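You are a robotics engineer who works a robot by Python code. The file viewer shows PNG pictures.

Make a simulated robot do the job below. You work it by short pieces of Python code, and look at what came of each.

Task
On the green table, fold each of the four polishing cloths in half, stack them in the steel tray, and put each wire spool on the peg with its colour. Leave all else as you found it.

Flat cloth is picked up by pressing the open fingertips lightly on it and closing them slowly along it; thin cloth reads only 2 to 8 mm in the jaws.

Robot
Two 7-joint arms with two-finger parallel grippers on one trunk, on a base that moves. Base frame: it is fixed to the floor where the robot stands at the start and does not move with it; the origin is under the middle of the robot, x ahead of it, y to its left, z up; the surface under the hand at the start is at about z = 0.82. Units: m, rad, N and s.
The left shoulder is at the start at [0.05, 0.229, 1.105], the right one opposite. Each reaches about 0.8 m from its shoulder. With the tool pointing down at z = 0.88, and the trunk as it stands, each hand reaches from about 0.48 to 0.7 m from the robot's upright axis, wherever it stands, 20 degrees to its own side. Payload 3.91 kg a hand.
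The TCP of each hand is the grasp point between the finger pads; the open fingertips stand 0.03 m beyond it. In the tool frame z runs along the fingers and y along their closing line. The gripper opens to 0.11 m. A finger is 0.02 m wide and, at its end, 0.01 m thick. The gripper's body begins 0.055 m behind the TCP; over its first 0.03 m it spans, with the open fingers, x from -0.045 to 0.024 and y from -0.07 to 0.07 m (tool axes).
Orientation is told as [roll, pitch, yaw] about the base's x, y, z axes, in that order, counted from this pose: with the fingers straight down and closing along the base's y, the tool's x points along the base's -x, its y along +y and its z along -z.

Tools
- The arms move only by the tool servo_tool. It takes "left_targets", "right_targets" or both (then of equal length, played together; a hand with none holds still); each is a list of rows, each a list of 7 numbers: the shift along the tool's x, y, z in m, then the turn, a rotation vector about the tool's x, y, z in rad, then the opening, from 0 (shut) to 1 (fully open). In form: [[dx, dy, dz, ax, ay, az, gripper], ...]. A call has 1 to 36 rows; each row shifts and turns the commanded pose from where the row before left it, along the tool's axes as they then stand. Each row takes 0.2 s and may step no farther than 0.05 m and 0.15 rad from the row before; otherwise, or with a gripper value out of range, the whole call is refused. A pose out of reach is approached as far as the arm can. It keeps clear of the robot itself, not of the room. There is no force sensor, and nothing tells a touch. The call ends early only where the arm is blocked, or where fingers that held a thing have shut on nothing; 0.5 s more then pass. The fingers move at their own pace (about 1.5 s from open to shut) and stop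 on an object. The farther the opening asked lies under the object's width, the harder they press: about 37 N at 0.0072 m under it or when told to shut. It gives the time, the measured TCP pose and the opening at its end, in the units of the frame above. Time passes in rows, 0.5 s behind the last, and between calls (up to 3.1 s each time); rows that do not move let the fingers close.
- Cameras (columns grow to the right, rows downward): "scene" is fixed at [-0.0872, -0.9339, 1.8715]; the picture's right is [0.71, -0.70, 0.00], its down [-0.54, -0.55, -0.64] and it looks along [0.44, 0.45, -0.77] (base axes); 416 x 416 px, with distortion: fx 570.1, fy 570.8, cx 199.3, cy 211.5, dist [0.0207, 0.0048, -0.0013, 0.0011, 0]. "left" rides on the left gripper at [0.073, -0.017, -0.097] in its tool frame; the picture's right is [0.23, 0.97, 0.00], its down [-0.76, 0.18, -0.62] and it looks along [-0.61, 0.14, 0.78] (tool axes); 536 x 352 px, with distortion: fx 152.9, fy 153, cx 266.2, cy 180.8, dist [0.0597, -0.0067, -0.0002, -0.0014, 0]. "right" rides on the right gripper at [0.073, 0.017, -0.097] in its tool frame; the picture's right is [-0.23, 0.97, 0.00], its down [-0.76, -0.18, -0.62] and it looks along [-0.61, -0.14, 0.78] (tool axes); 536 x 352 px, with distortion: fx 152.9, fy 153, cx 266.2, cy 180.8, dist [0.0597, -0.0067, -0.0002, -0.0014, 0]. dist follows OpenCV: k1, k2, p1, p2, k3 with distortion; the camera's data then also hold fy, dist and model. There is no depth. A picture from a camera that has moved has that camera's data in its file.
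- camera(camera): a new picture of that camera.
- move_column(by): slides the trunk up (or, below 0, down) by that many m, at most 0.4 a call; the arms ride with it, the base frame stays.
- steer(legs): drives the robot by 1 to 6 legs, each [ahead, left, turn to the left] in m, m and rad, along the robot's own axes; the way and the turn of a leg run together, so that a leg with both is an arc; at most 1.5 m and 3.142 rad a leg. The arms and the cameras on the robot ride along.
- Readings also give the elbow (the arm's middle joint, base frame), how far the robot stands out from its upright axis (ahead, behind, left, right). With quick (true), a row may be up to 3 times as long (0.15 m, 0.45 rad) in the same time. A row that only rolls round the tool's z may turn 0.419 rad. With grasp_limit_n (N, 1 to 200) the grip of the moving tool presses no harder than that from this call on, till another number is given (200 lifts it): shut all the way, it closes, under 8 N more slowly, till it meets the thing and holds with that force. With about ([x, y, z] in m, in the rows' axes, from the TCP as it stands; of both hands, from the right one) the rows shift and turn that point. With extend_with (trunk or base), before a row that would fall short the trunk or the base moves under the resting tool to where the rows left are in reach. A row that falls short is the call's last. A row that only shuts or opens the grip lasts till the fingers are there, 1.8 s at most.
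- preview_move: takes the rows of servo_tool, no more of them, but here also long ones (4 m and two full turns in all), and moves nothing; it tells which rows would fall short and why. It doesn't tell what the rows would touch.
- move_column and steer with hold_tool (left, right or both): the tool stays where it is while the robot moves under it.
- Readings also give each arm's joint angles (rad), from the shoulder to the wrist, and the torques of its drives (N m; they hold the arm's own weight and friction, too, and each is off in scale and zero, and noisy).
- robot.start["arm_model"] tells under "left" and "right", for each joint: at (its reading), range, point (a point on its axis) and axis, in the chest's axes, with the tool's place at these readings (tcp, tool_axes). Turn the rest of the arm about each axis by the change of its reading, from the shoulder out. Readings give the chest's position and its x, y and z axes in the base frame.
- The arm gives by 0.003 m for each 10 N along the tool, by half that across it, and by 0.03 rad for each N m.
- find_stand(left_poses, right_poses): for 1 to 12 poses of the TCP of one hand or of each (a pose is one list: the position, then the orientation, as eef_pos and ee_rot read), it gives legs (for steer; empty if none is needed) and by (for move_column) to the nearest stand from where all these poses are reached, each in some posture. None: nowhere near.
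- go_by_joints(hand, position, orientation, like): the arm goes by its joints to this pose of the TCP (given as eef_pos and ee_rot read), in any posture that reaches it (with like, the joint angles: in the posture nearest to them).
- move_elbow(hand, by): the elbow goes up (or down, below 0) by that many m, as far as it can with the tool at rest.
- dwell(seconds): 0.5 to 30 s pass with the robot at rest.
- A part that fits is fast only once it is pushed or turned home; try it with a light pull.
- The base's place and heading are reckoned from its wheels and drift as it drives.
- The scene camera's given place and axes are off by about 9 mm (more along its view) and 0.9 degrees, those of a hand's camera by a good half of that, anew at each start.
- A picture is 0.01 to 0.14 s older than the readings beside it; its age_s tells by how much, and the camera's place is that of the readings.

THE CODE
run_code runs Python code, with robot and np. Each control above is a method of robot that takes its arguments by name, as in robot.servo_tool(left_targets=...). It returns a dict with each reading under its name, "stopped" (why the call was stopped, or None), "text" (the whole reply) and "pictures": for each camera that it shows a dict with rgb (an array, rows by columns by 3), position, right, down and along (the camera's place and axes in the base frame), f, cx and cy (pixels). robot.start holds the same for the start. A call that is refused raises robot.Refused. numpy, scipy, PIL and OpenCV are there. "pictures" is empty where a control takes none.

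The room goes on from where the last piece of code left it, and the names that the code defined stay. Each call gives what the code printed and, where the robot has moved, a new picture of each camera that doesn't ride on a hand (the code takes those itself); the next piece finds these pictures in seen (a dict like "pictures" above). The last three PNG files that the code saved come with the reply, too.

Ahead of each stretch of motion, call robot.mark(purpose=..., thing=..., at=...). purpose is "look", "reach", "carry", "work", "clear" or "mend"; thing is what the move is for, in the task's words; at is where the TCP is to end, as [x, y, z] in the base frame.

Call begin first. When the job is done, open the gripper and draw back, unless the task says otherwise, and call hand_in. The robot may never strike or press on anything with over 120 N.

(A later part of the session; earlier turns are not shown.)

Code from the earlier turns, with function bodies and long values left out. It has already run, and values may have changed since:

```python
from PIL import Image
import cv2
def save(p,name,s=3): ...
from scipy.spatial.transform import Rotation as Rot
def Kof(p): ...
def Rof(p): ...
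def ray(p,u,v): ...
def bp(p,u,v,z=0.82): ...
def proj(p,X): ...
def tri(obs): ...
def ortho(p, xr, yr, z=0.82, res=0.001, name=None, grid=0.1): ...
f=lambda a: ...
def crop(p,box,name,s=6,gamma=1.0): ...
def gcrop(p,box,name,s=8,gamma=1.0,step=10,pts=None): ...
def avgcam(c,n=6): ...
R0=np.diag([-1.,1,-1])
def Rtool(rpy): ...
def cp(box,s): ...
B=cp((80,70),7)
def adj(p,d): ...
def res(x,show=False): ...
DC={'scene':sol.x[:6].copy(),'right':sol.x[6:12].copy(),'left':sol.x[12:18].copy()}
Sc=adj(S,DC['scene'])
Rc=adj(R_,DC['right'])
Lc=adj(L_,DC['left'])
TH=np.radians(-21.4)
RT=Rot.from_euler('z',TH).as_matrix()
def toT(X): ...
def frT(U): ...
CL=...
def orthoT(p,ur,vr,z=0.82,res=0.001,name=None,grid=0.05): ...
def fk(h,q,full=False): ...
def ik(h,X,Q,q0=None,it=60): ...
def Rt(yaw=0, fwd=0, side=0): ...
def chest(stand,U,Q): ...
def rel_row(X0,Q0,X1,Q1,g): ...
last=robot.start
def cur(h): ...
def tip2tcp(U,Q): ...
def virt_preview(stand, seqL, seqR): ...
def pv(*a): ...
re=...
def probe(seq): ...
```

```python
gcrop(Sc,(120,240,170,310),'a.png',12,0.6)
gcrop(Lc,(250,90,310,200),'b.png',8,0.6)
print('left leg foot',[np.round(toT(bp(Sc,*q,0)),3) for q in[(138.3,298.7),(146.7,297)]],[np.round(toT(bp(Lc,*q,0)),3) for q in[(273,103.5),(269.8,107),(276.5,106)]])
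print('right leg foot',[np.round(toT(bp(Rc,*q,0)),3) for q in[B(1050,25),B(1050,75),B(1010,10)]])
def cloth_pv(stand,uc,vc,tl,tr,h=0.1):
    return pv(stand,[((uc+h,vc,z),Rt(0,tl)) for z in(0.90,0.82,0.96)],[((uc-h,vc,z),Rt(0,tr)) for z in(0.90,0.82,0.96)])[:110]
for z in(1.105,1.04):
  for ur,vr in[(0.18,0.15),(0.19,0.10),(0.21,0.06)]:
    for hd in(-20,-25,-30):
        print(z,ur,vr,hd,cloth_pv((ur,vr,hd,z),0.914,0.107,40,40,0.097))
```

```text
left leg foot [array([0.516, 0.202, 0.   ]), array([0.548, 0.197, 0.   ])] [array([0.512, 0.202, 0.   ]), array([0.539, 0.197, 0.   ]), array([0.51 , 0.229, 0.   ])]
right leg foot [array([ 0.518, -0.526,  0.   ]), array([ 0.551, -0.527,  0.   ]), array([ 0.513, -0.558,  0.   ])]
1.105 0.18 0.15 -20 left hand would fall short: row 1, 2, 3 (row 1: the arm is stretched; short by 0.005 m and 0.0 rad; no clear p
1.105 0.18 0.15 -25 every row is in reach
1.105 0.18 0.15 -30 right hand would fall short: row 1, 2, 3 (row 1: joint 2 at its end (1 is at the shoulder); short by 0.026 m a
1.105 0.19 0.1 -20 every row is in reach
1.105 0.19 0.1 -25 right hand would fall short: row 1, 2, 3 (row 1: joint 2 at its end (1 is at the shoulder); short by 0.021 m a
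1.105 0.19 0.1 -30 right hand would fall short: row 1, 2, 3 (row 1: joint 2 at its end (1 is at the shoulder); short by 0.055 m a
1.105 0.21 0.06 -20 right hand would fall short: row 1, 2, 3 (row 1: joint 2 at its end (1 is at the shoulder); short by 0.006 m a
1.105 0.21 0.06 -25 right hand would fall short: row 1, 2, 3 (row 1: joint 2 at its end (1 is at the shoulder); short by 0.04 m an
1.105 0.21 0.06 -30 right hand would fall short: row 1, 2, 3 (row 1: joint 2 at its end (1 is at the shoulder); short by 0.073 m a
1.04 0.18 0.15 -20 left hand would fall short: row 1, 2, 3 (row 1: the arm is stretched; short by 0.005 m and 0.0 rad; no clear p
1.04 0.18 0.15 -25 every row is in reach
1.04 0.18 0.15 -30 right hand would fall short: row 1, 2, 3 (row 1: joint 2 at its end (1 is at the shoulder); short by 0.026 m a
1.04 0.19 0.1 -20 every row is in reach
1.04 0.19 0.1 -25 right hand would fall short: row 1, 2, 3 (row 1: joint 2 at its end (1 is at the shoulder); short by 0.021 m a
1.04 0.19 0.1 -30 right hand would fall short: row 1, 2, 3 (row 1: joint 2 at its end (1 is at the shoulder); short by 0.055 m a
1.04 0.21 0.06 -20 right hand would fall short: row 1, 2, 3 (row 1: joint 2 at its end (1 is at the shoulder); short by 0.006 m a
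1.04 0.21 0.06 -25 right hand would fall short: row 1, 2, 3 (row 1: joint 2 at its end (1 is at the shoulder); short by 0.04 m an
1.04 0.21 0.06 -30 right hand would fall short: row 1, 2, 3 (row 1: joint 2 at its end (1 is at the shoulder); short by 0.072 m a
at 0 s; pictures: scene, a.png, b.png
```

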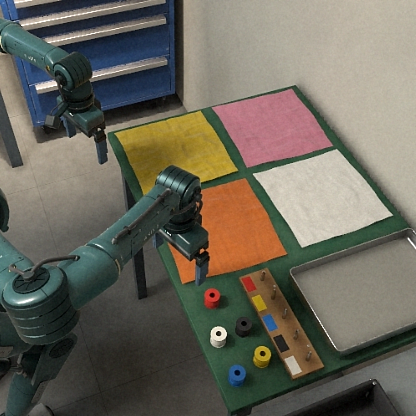

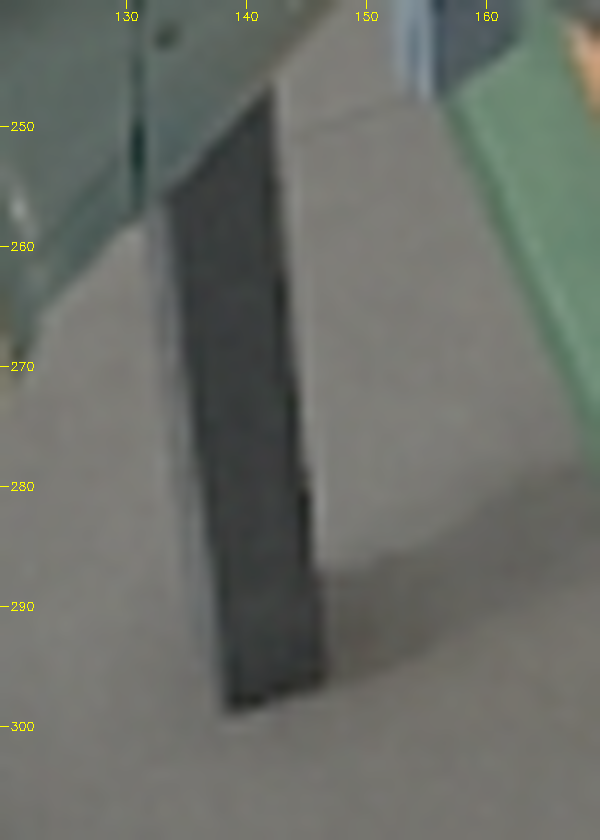

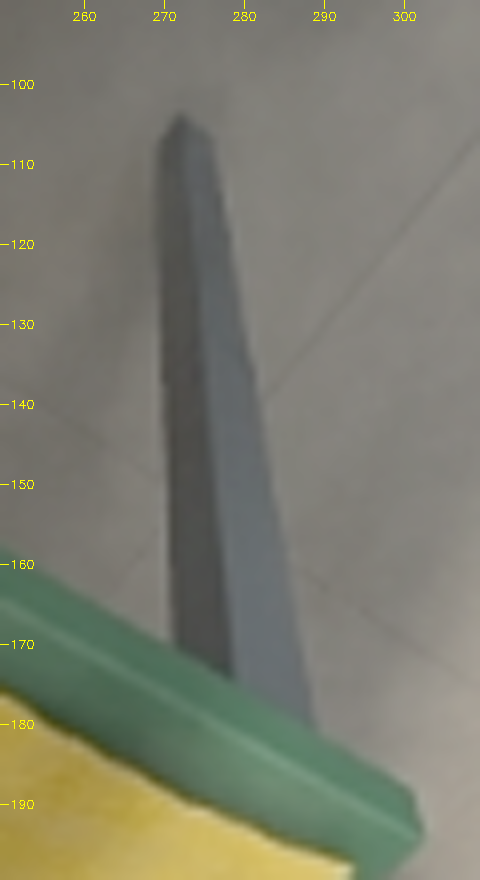

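```python
from scipy.spatial.transform import Slerp
DR=np.zeros(3)   # drift: true(T) = Rz(DR[2]) @ told(T) + DR[:2]
def Rz(a): return Rot.from_euler('z',a).as_matrix()
def T2B(U,Q=None):
    X=RT@(Rz(-DR[2])@(np.array(U,float)-[DR[0],DR[1],0]))
    return X if Q is None else (X,RT@Rz(-DR[2])@Q)
def B2T(X,Q=None):
    U=Rz(DR[2])@(RT.T@np.array(X,float))+[DR[0],DR[1],0]
    return U if Q is None else (U,Rz(DR[2])@RT.T@Q)
def tipT(h):
    U,Q=B2T(*cur(h)); return U+0.03*Q[:,2],Q
def standT():
    x,y,hd=last['robot x, y, heading']; U=B2T([x,y,0]); return np.array([U[0],U[1],np.degrees(hd-TH+DR[2])])
GR={'left':1.0,'right':1.0}
def status():
    for h in('left','right'):
        U,Q=tipT(h); print(h,'tip',np.round(U,4),'z-axis',np.round(Q[:,2],3),'w',last[h+'_width'],'q',np.round(last[h+'_joint angles'],2))
    print('t',last['t'],'stand',np.round(standT(),3),'chest z',last['chest position'][2],'stopped',last['stopped'])
def mkrows(h,seq,start=None):
    X,Q=cur(h) if start is None else start; rows=[]
    for U,Qt,g in seq:
        X1,Q1=T2B(tip2tcp(U,Qt),Qt); rows.append(rel_row(X,Q,X1,Q1,np.clip(g,0,1))); X,Q=X1,Q1
    return rows
def play(L=None,R=None,preview=False,**kw):
    global last
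    a={}
    if L is not None: a['left_targets']=mkrows('left',L)
    if R is not None: a['right_targets']=mkrows('right',R)
    if preview: return robot.preview_move(**a)['text']
    last=robot.servo_tool(**a,**kw)
    if L is not None: GR['left']=L[-1][2]
    if R is not None: GR['right']=R[-1][2]
    if last['stopped']: print('STOPPED',last['stopped'])
    return last
def ease(n):
    t=np.arange(1,n+1)/n; return 0.5*t+0.5*(3*t*t-2*t**3)
def line(a,b,n,s=None):
    s=ease(n) if s is None else s
    sl=Slerp([0,1],Rot.from_matrix([a[1],b[1]]))
    return [(np.array(a[0])*(1-t)+np.array(b[0])*t,sl(min(t,1)).as_matrix(),a[2]*(1-t)+b[2]*t) for t in s]
def now(h): return (*tipT(h),GR[h])
def leg(a,b):
    th=np.radians(b[2]-a[2]); d=Rz(-np.radians(a[2]))[:2,:2]@(np.array(b[:2])-np.array(a[:2]))
    if abs(th)>1e-4:
        V=np.array([[np.sin(th),-(1-np.cos(th))],[1-np.cos(th),np.sin(th)]])/th; d=np.linalg.solve(V,d)
    return [float(d[0]),float(d[1]),float(th)]
def drive(*stands,**kw):
    global last
    a=standT(); legs=[]
    for b in stands: legs.append(leg(a,b)); a=b
    last=robot.steer(legs=legs,**kw); return last
def carry_back(pose,stand):
    # the pose that a hand must take now, to be at `pose` once the robot is at `stand`
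    a=standT(); Rr=Rz(np.radians(a[2]-stand[2]))
    return (Rr@(np.array(pose[0])-[stand[0],stand[1],0])+[a[0],a[1],0],Rr@pose[1],pose[2])
def mark(purpose,thing,pose):
    robot.mark(purpose=purpose,thing=thing,at=[float(x) for x in T2B(tip2tcp(pose[0],pose[1]))])
W0=0.05/0.11
def pinch_poses(cn,tl,tr,z,g=W0,dl=0.02,dr=0.03):
    c=CL[cn]; near=(c[0]+c[1])/2; far=(c[2]+c[3])/2; d=(far-near)/np.linalg.norm(far-near); yaw=np.degrees(np.arctan2(d[1],d[0]))
    pl=far-dl*d; pr=near+dr*d; pl[2]=pr[2]=z
    return (pl,Rt(yaw,tl),g),(pr,Rt(yaw,tr),g)
ST=(0.16,-0.08,-25)
hl,hr=pinch_poses('orange',30,15,0.93)
print(pv((*ST,1.105),[(hl[0],hl[1]),(hl[0]-[0,0,0.11],hl[1]),(hl[0]+[0,0,0.07],hl[1])],[(hr[0],hr[1]),(hr[0]-[0,0,0.11],hr[1]),(hr[0]+[0,0,0.07],hr[1])]))
Ls=line(now('left'),carry_back(hl,ST),16); Rs=line(now('right'),carry_back(hr,ST),16)
print(play(Ls,Rs,preview=True)); print(Ls[-1][0],Rs[-1][0],leg(standT(),ST))
```

```text
every row is in reach
right hand would fall short: row 11, 12, 13, 14, 15, 16 (row 11: joint 1, 2 at its end (1 is at the shoulder); short by 0.014 m and 0.017 rad; the last pose is in reach with the trunk moved by 0.05 m; with extend_with the robot looks for a place from which the rows are in reach)
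[0.46801407 0.36270242 0.93      ] [0.32081934 0.22326032 0.93      ] [0.165166154953879, -0.07853359148036972, -0.8078327729253688]
at 0 s; pictures: scene
```

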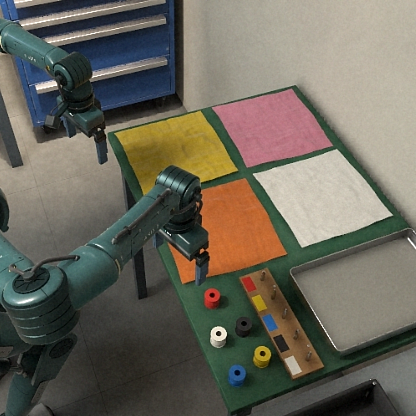

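```python
def ikT(h,pose,stand,q0=None,z=1.105):
    x,q=chest((*stand,z),tip2tcp(pose[0],pose[1]),pose[1]); qq,e=ik(h,x,q,q0); P=fk(h,qq,True)[2]
    return qq,e,P[3]
for seed in([1.5,0.1,1.5,1.5,1.5,-1.5,0],[1.5,0.1,1.5,1.5,1.5,-1.5,1.5],[1.5,0.1,-1.5,1.5,1.5,-1.5,0],[1.3,0.1,1.2,1.5,1.5,-1.5,-1.5]):
    q,e,el=ikT('right',hr,ST,seed); print(np.round(q,2),round(e,4),np.round(el,3))
q,e,el=ikT('left',hl,ST); print(np.round(q,2),round(e,4),np.round(el,3))
a=now('right'); b=carry_back(hr,ST)
for off in([0.08,0,0],[0.1,0,-0.03],[0.12,-0.05,-0.03],[0.05,0,-0.04]):
    s=ease(18); Rs=[(p[0]+np.array(off)*np.sin(np.pi*t),p[1],p[2]) for p,t in zip(line(a,b,18),s)]
    Ls=line(now('left'),carry_back(hl,ST),12); Ls+=[Ls[-1]]*6
    print(off,play(Ls,Rs,preview=True)[:120])
```

```text
[ 1.3  -0.01 -1.22  1.81  1.11 -1.9   1.25] 0.0 [ 0.35  -0.208 -0.076]
[ 1.25 -0.03 -1.17  1.81  1.05 -1.95  1.22] 0.0 [ 0.346 -0.202 -0.091]
[ 1.59  0.06 -1.47  1.81  1.36 -1.61  1.35] 0.0 [ 0.36  -0.228  0.008]
[ 0.64 -0.35 -0.79  1.7   0.13 -1.96  0.55] 0.095 [ 0.231 -0.109 -0.222]
[ 1.71  0.6  -1.7   1.73 -1.99  1.48 -1.59] 0.0 [0.315 0.387 0.034]
[0.08, 0, 0] right hand would fall short: row 13, 14, 15, 16, 17, 18 (row 13: joint 1, 2 at its end (1 is at the shoulder); short by 
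[0.1, 0, -0.03] right hand would fall short: row 13, 14, 15, 16, 17, 18 (row 13: joint 1, 2 at its end (1 is at the shoulder); short by 
[0.12, -0.05, -0.03] right hand would fall short: row 14, 15, 16, 17, 18 (row 14: joint 1, 2 at its end (1 is at the shoulder); short by 0.03
[0.05, 0, -0.04] right hand would fall short: row 13, 14, 15, 16, 17, 18 (row 13: joint 1, 2 at its end (1 is at the shoulder); short by
at 0 s; pictures: scene
```

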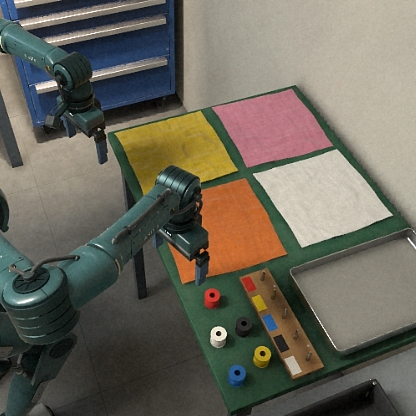

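```python
def rpy_of(Q): return [float(x) for x in Rot.from_matrix(Q@R0).as_euler('xyz')]
mark('reach','orange polishing cloth',hl)
play(L=line(now('left'),carry_back(hl,ST),10))
b=carry_back(hr,ST); X,Q=T2B(tip2tcp(b[0],b[1]),b[1])
mark('reach','orange polishing cloth',hr)
last=robot.go_by_joints(hand='right',position=[float(x) for x in X],orientation=rpy_of(Q),like=[1.59,0.06,-1.47,1.81,1.36,-1.61,1.35])
print(last['text']); status()
```

```text
t: 6.5
left_eef_pos: [0.5545, 0.1617, 0.9553]
left_ee_rot: [0.002, -0.52, 0.381]
left_width: 0.05
left_joint angles: [1.698, 0.593, -1.689, 1.714, -1.995, 1.48, -1.609]
left_joint torques: [14.94, -0.14, 6.46, -0.36, -0.51, 0.0, -0.04]
left_elbow: [0.316, 0.3861, 1.1369]
right_eef_pos: [0.3724, 0.0885, 0.9587]
right_ee_rot: [-0.004, -0.258, 0.384]
right_width: 0.1102
right_joint angles: [1.573, 0.056, -1.452, 1.803, 1.346, -1.632, 1.344]
right_joint torques: [17.04, -0.1, 7.68, -0.17, -0.2, -0.03, 0.1]
right_elbow: [0.3609, -0.2259, 1.1081]
trunk travel left (down, up): [-0.325, 0.178]
robot x, y, heading: [0.0023, 0.0008, -0.002]
stands out: [0.59, 0.3, 0.45, 0.3]
chest position: [0.0001, 0.0002, 1.105]
chest axes: [[1.0, 0.0, -0.0001], [0.0, 1.0, -0.0003], [0.0001, 0.0003, 1.0]]
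left tip [0.4681 0.3631 0.9293] z-axis [ 0.361  0.342 -0.868] w 0.05 q [ 1.7   0.59 -1.69  1.71 -2.    1.48 -1.61]
right tip [0.3201 0.2235 0.9297] z-axis [ 0.188  0.172 -0.967] w 0.1102 q [ 1.57  0.06 -1.45  1.8   1.35 -1.63  1.34]
t 6.5 stand [2.0000e-03 2.0000e-03 2.1285e+01] chest z 1.105 stopped None
at 7 s; pictures: scene
```

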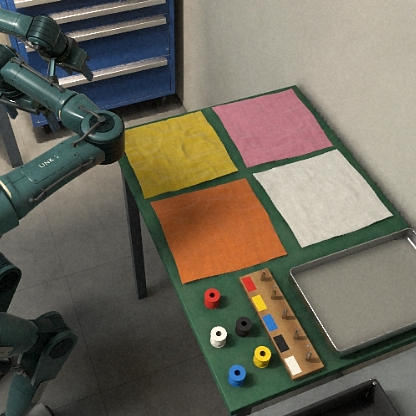

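```python
SREF=adj(avgcam('scene',6),DC['scene'])
VIEWS=[]
def shot(h,n=2):
    p=avgcam(h,n); p['hand']=h; p['tool']=cur(h); p['stand']=np.array(last['robot x, y, heading']); p['t']=last['t']; p['w']=last[h+'_width']; VIEWS.append(p); return p
def camT(p,dr=None):
    q=adj(p,DC[p.get('hand','scene')]); dr=(DR if dr is None else dr) if 'hand' in p else np.zeros(3)
    M=Rz(dr[2])@RT.T
    for k in('right','down','along'): q[k]=M@q[k]
    q['position']=M@q['position']+[dr[0],dr[1],0]; return q
vl1=shot('left');vr1=shot('right')
drive(ST); print(last['text']); status()
vl=shot('left');vr=shot('right')
Image.fromarray(np.vstack([vl['rgb'],vr['rgb']])).resize((1072,1408),Image.LANCZOS).save('a.png')
def outline(name,ur,vr_,res,polys):
    im=np.array(Image.open(name))
    for P in polys:
        pts=np.stack([(vr_[1]-np.array(P)[:,1])/res,(ur[1]-np.array(P)[:,0])/res],1)
        for q in pts: cv2.circle(im,tuple(np.round(q).astype(int)),4,(255,0,255),1)
    Image.fromarray(im).save(name)
ur,vrr=(0.45,0.85),(-0.45,0.1)
for p,n in((vl,'b.png'),(vr,'c.png')):
    ortho(camT(p),ur,vrr,0.822,0.0005,n,0.05); outline(n,ur,vrr,0.0005,CL.values())
```

```text
t: 9.1
left_eef_pos: [0.6177, -0.4107, 0.9561]
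left_ee_rot: [0.002, -0.522, -0.412]
left_width: 0.05
left_joint angles: [1.7, 0.595, -1.689, 1.716, -1.993, 1.48, -1.609]
left_joint torques: [13.87, 0.28, 6.62, -0.3, -0.64, -0.25, -0.04]
left_elbow: [0.6102, -0.084, 1.1371]
right_eef_pos: [0.438, -0.3336, 0.9593]
right_ee_rot: [0.0, -0.257, -0.409]
right_width: 0.1102
right_joint angles: [1.571, 0.058, -1.45, 1.803, 1.347, -1.632, 1.34]
right_joint torques: [17.66, -0.71, 7.24, -0.29, -0.31, 0.01, 0.14]
right_elbow: [0.205, -0.546, 1.107]
trunk travel left (down, up): [-0.325, 0.178]
robot x, y, heading: [0.1134, -0.1289, -0.791]
stands out: [0.59, 0.3, 0.45, 0.3]
chest position: [0.1131, -0.1301, 1.1047]
chest axes: [[0.7027, -0.7115, 0.0001], [0.7115, 0.7027, -0.0003], [0.0001, 0.0003, 1.0]]
left tip [ 0.7399 -0.1575  0.9301] z-axis [ 0.498 -0.017 -0.867] w 0.05 q [ 1.7   0.6  -1.69  1.72 -1.99  1.48 -1.61]
right tip [ 0.5371 -0.1511  0.9303] z-axis [ 0.254 -0.009 -0.967] w 0.1102 q [ 1.57  0.06 -1.45  1.8   1.35 -1.63  1.34]
t 9.1 stand [  0.153  -0.079 -23.921] chest z 1.1047 stopped None
at 9 s; pictures: scene, a.png, b.png, c.png
```

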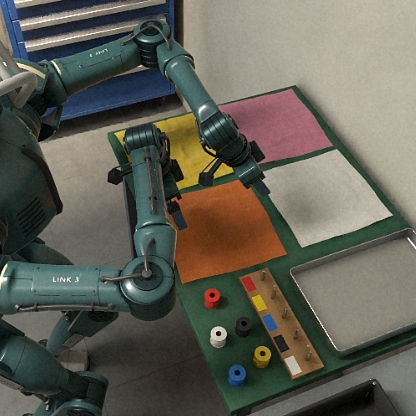

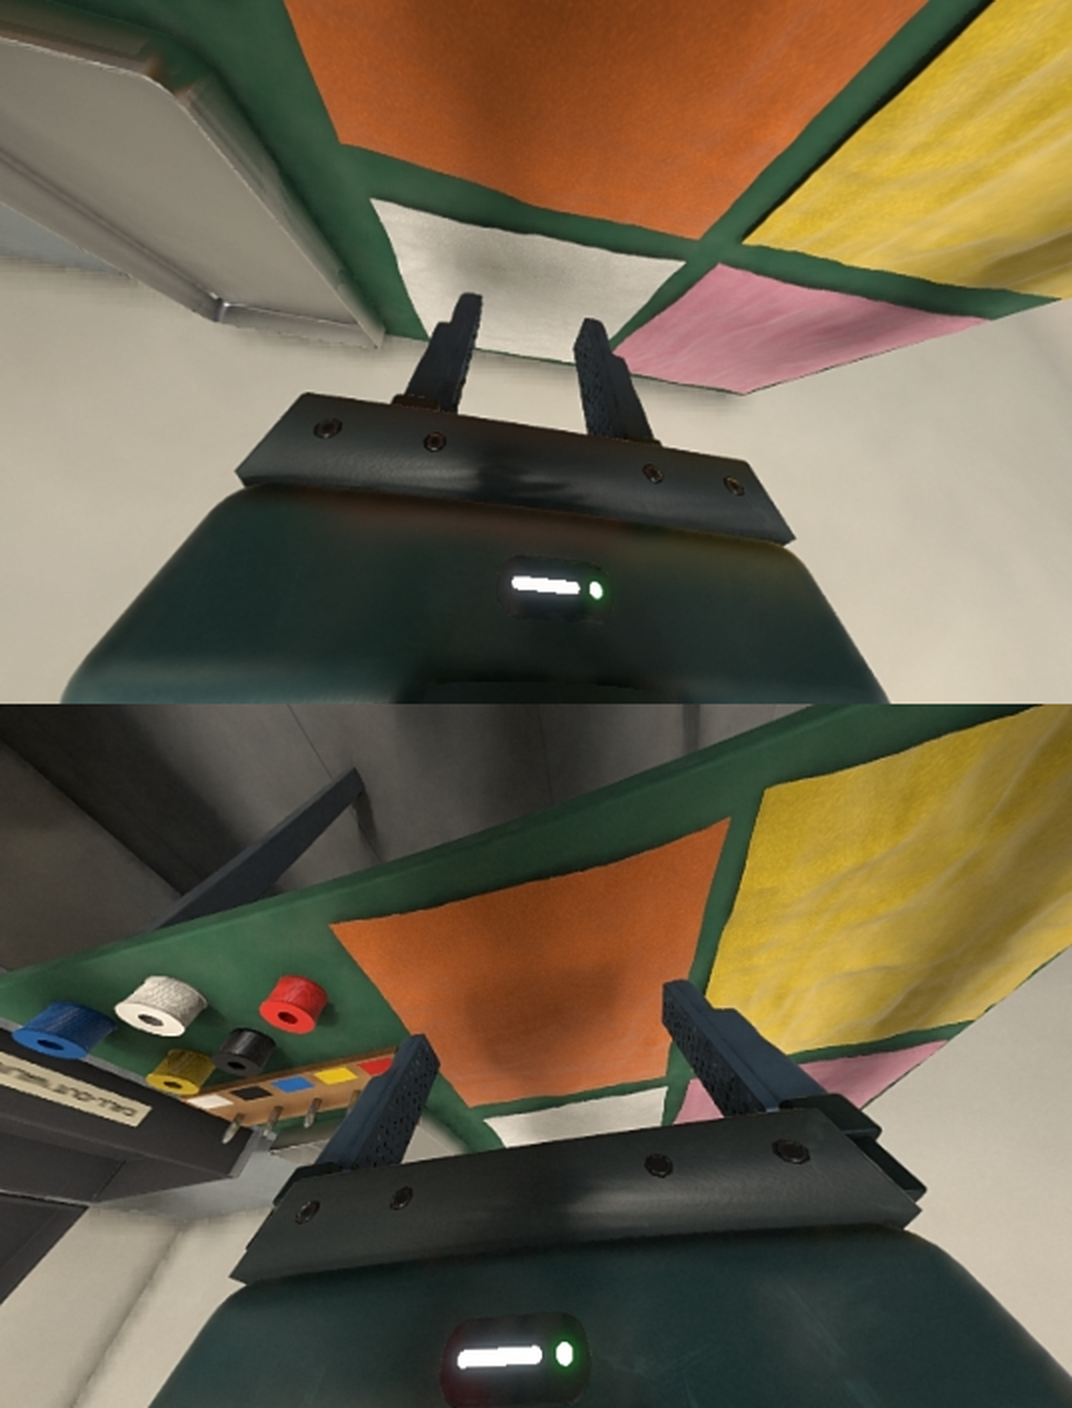

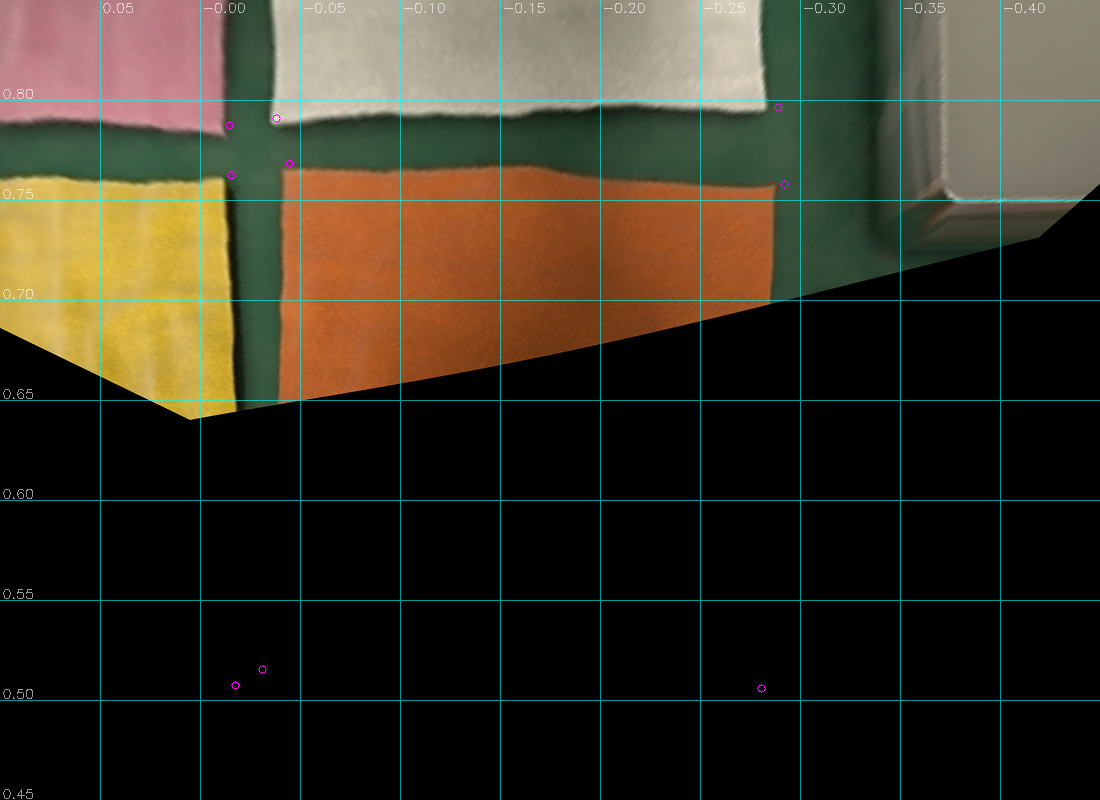

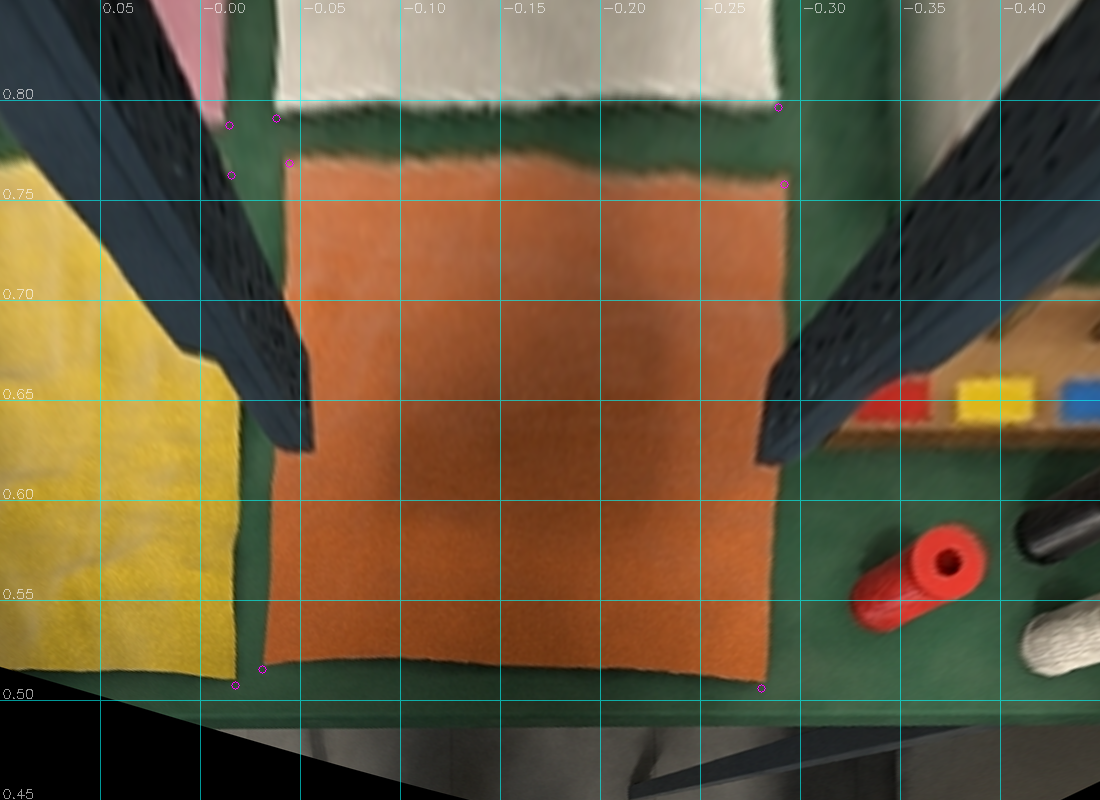

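```python
pl=(np.array([0.745,-0.1645,0.836]),Rt(-2,30),W0); pr=(np.array([0.547,-0.1595,0.834]),Rt(-2,15),W0)
mark('reach','orange polishing cloth',pr)
play(line(now('left'),pl,6),line(now('right'),pr,6)); status(); print(last['left_joint torques'],last['right_joint torques'])
vl=shot('left');vr=shot('right')
def two(name='a.png'): Image.fromarray(np.vstack([vl['rgb'][:260],vr['rgb'][:260]])).resize((1608,1560),Image.LANCZOS).save(name)
two()
def both_ortho(ur,vrr,z=0.822,res=0.0005,name='b.png',polys=()):
    ims=[]
    for p in(vl,vr):
        ortho(camT(p),ur,vrr,z,res,'tmp.jpg',0.05); outline('tmp.jpg',ur,vrr,res,polys); ims.append(np.array(Image.open('tmp.jpg')))
    Image.fromarray(np.hstack(ims)).save(name)
both_ortho((0.47,0.85),(-0.35,0.03),polys=CL.values())
```

```text
left tip [ 0.745  -0.1654  0.836 ] z-axis [ 0.498 -0.017 -0.867] w 0.05 q [ 1.54  0.55 -1.77  1.65 -2.15  1.34 -1.54]
right tip [ 0.5466 -0.1603  0.8332] z-axis [ 0.262 -0.012 -0.965] w 0.0503 q [ 1.41  0.08 -1.61  1.77  1.14 -1.49  1.33]
t 10.8 stand [  0.153  -0.079 -23.921] chest z 1.1048 stopped None
[14.07, 0.16, 6.11, -0.28, -0.61, -0.13, -0.09] [17.64, -0.96, 7.53, 1.17, -0.31, 0.04, 0.17]
at 11 s; pictures: scene, a.png, b.png
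```

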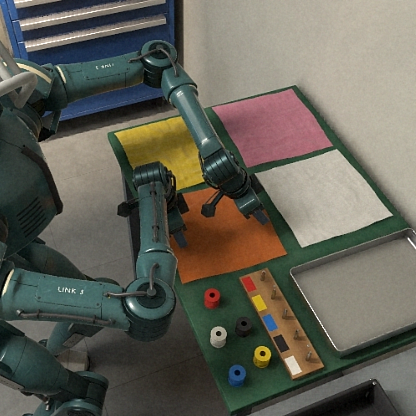

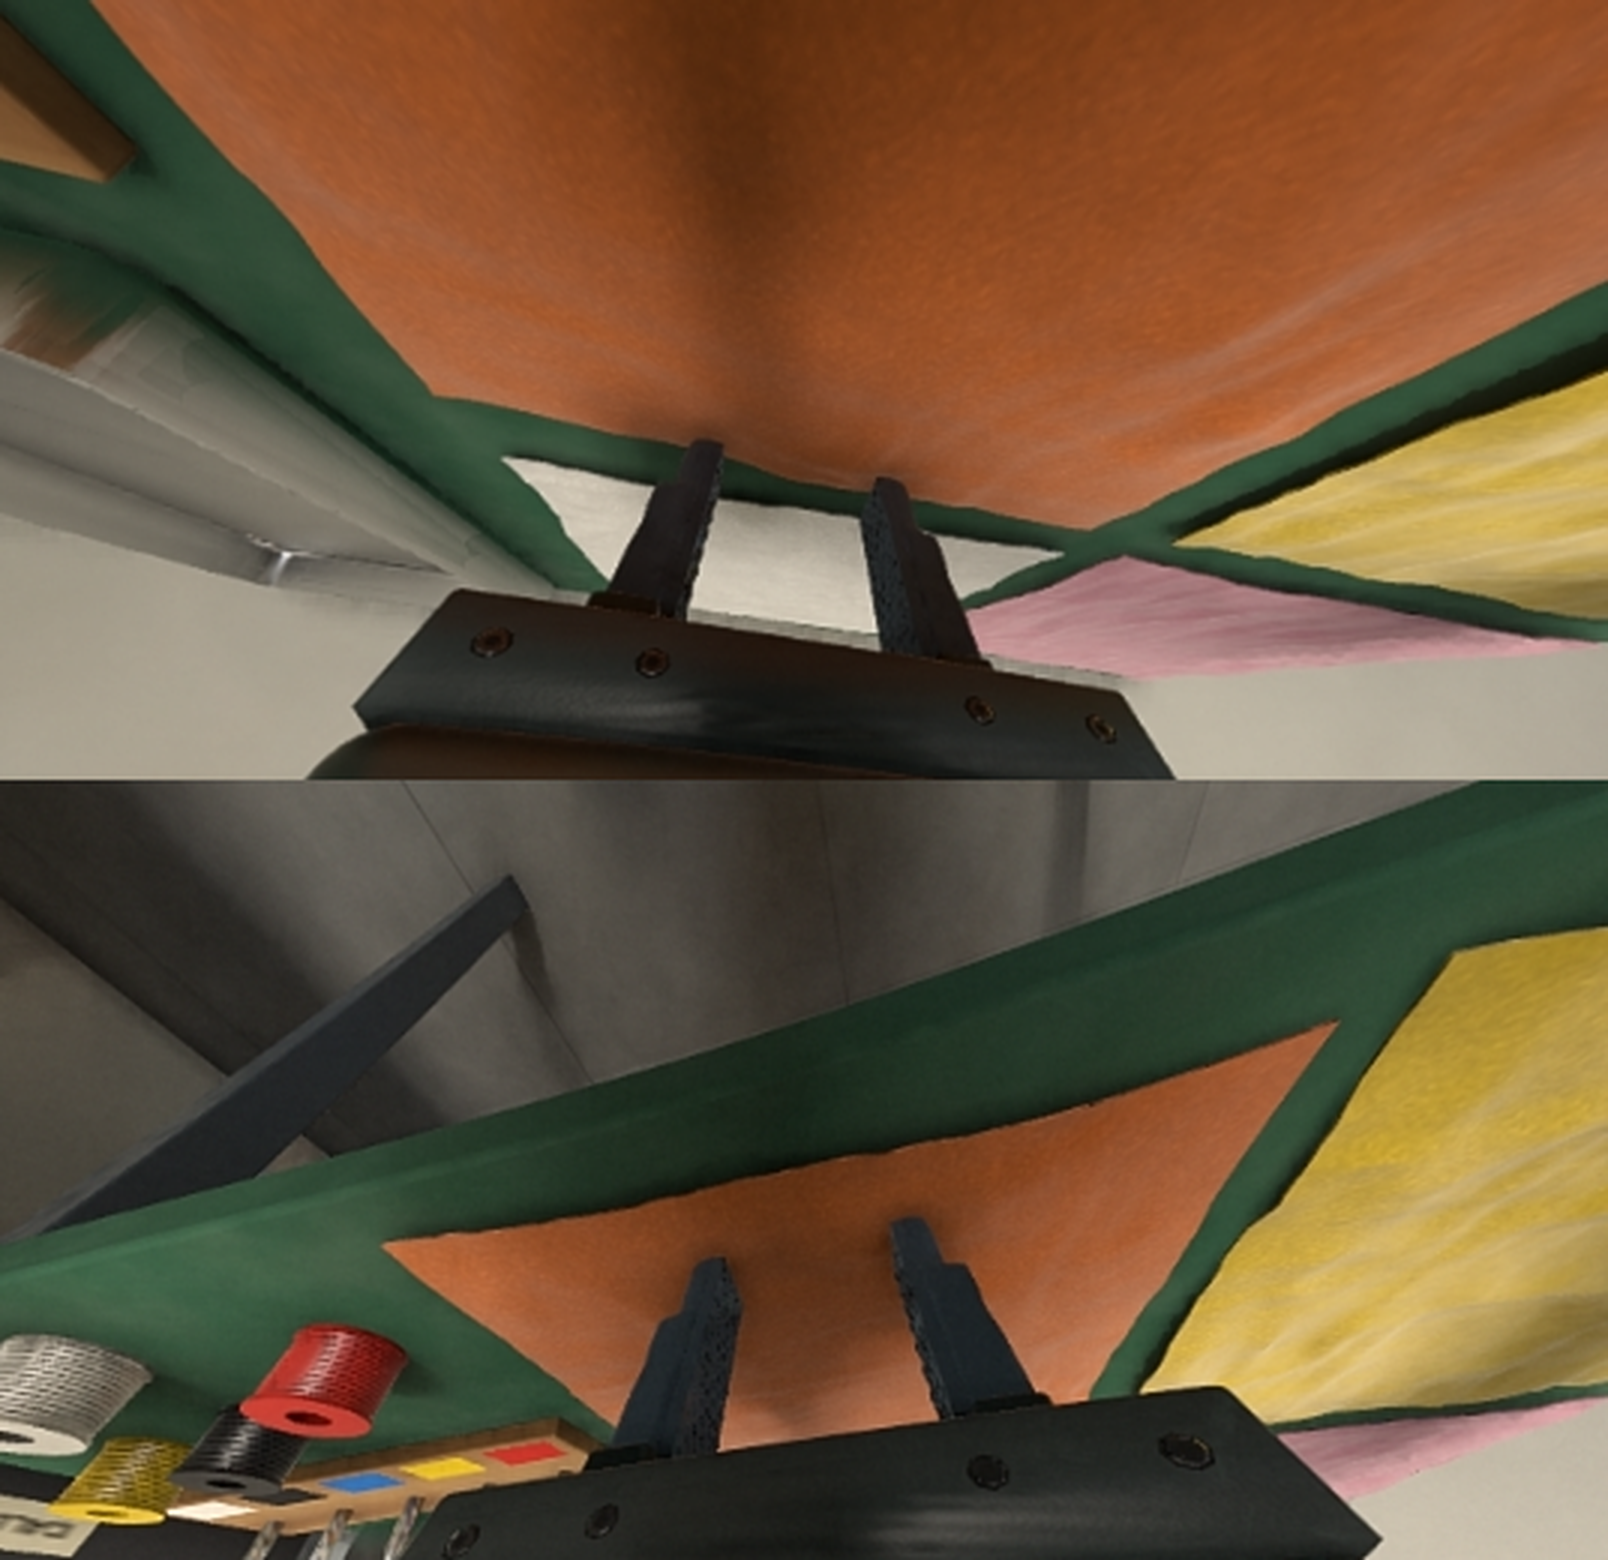

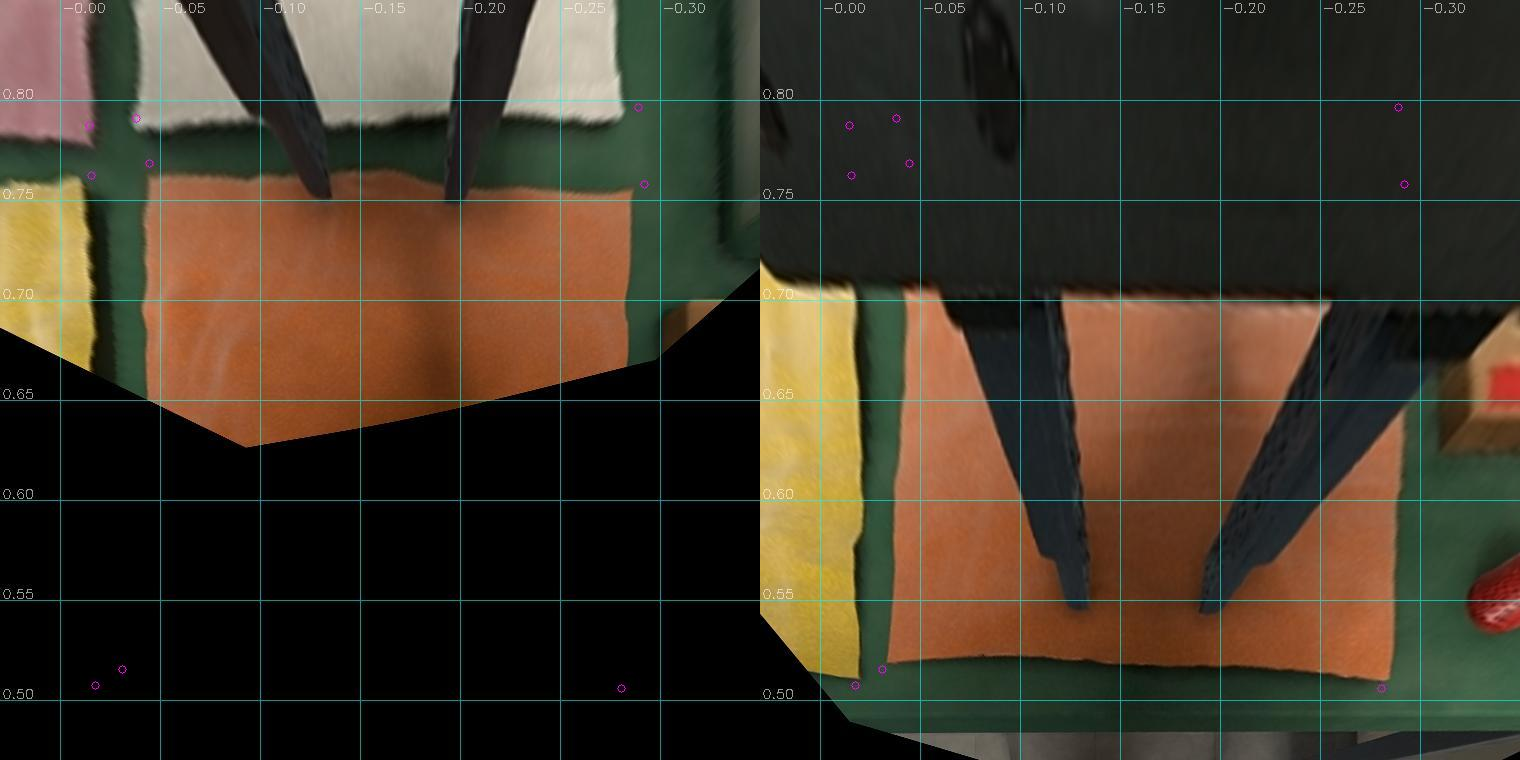

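```python
pl=(np.array([0.744,-0.164,0.822]),Rt(-2,30),W0); pr=(np.array([0.547,-0.1605,0.822]),Rt(-2,15),W0)
play(line(now('left'),pl,4),line(now('right'),pr,4)); status(); print(last['left_joint torques'],last['right_joint torques'])
vl=shot('left');vr=shot('right');two()
```

```text
left tip [ 0.7447 -0.1641  0.8239] z-axis [ 0.502 -0.014 -0.865] w 0.05 q [ 1.52  0.55 -1.78  1.64 -2.18  1.33 -1.52]
right tip [ 0.5471 -0.1601  0.8254] z-axis [ 0.257 -0.007 -0.966] w 0.0503 q [ 1.4   0.08 -1.62  1.76  1.14 -1.47  1.31]
t 12.1 stand [  0.153  -0.079 -23.921] chest z 1.105 stopped None
[12.32, 0.34, 5.12, 0.34, -0.1, -0.32, 0.0] [14.16, -1.41, 5.1, 0.51, -0.08, 0.13, 0.12]
at 12 s; pictures: scene, a.png
```

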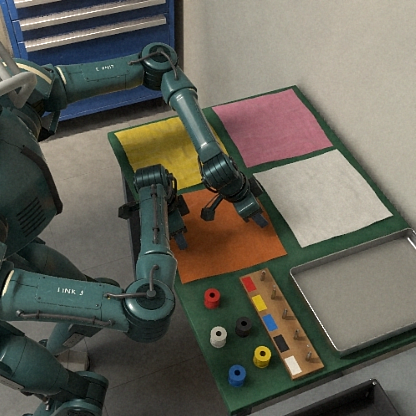

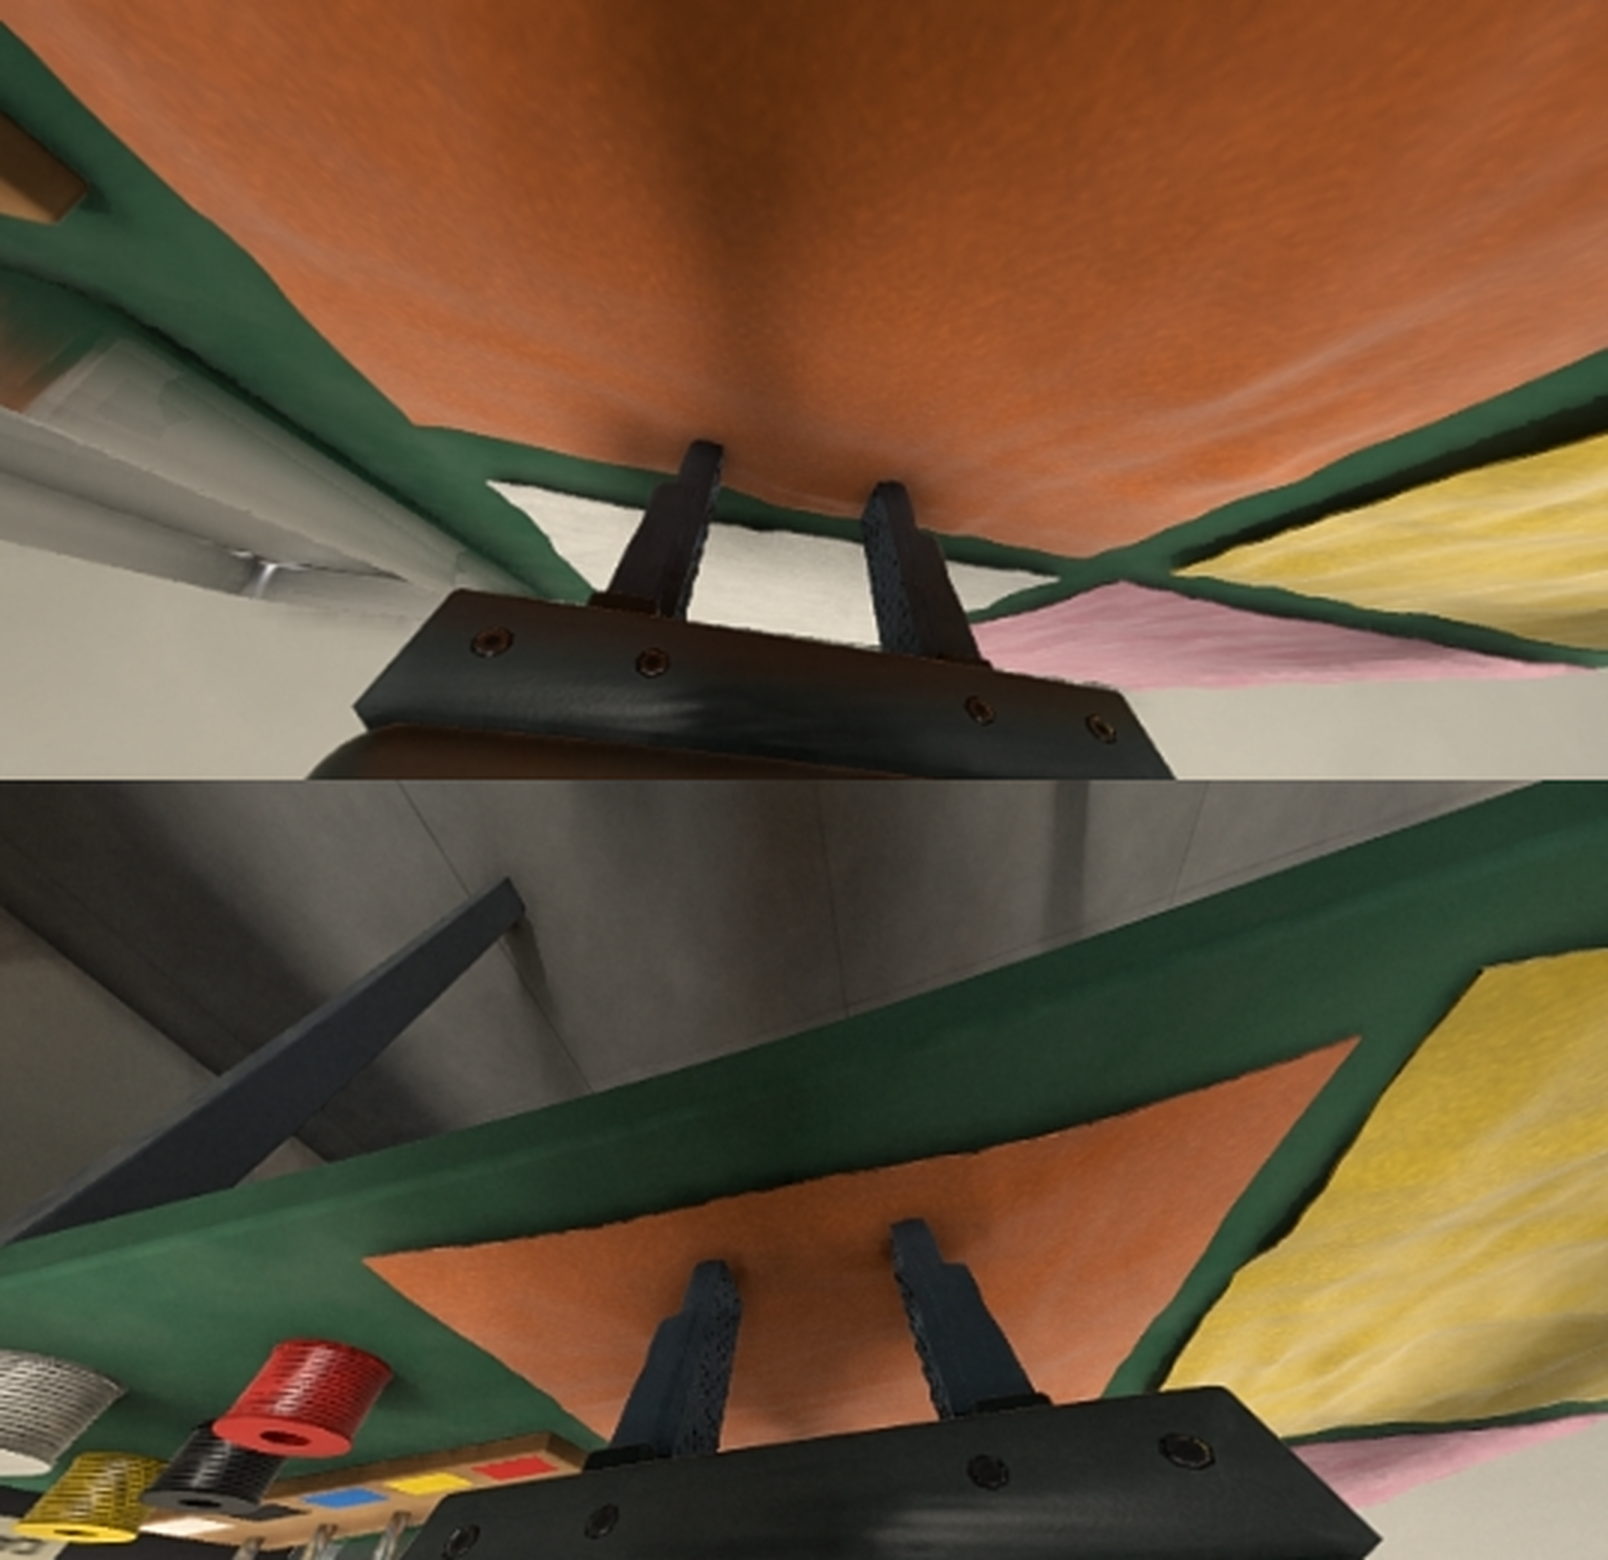

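```python
def raw(L=None,R=None,**kw):
    global last
    a={}
    if L is not None: a['left_targets']=[[float(x) for x in r] for r in L]; GR['left']=L[-1][6]
    if R is not None: a['right_targets']=[[float(x) for x in r] for r in R]; GR['right']=R[-1][6]
    last=robot.servo_tool(**a,**kw)
    if last['stopped']: print('STOPPED',last['stopped'])
def dn(h,d): return list(cur(h)[1].T@np.array([0,0,-d]))
mark('work','orange polishing cloth',pr)
ws=[0.046,0.042,0.038,0.034]
raw([(dn('left',0.001) if i==0 else [0,0,0])+[0,0,0,w/0.11] for i,w in enumerate(ws)],[[0,0,0,0,0,0,w/0.11] for w in ws])
status(); print(last['left_joint torques'],last['right_joint torques'])
vl=shot('left');vr=shot('right');two()
```

```text
left tip [ 0.7443 -0.1633  0.8236] z-axis [ 0.505 -0.017 -0.863] w 0.0337 q [ 1.52  0.55 -1.78  1.65 -2.18  1.33 -1.51]
right tip [ 0.5474 -0.16    0.8254] z-axis [ 0.261 -0.006 -0.965] w 0.033 q [ 1.4   0.08 -1.62  1.76  1.13 -1.47  1.32]
t 13.5 stand [  0.153  -0.079 -23.921] chest z 1.1049 stopped None
[11.64, -0.99, 5.32, 0.52, 0.11, -0.76, 0.1] [14.2, -1.72, 5.18, 0.46, 0.11, 0.14, 0.1]
at 14 s; pictures: scene, a.png
```

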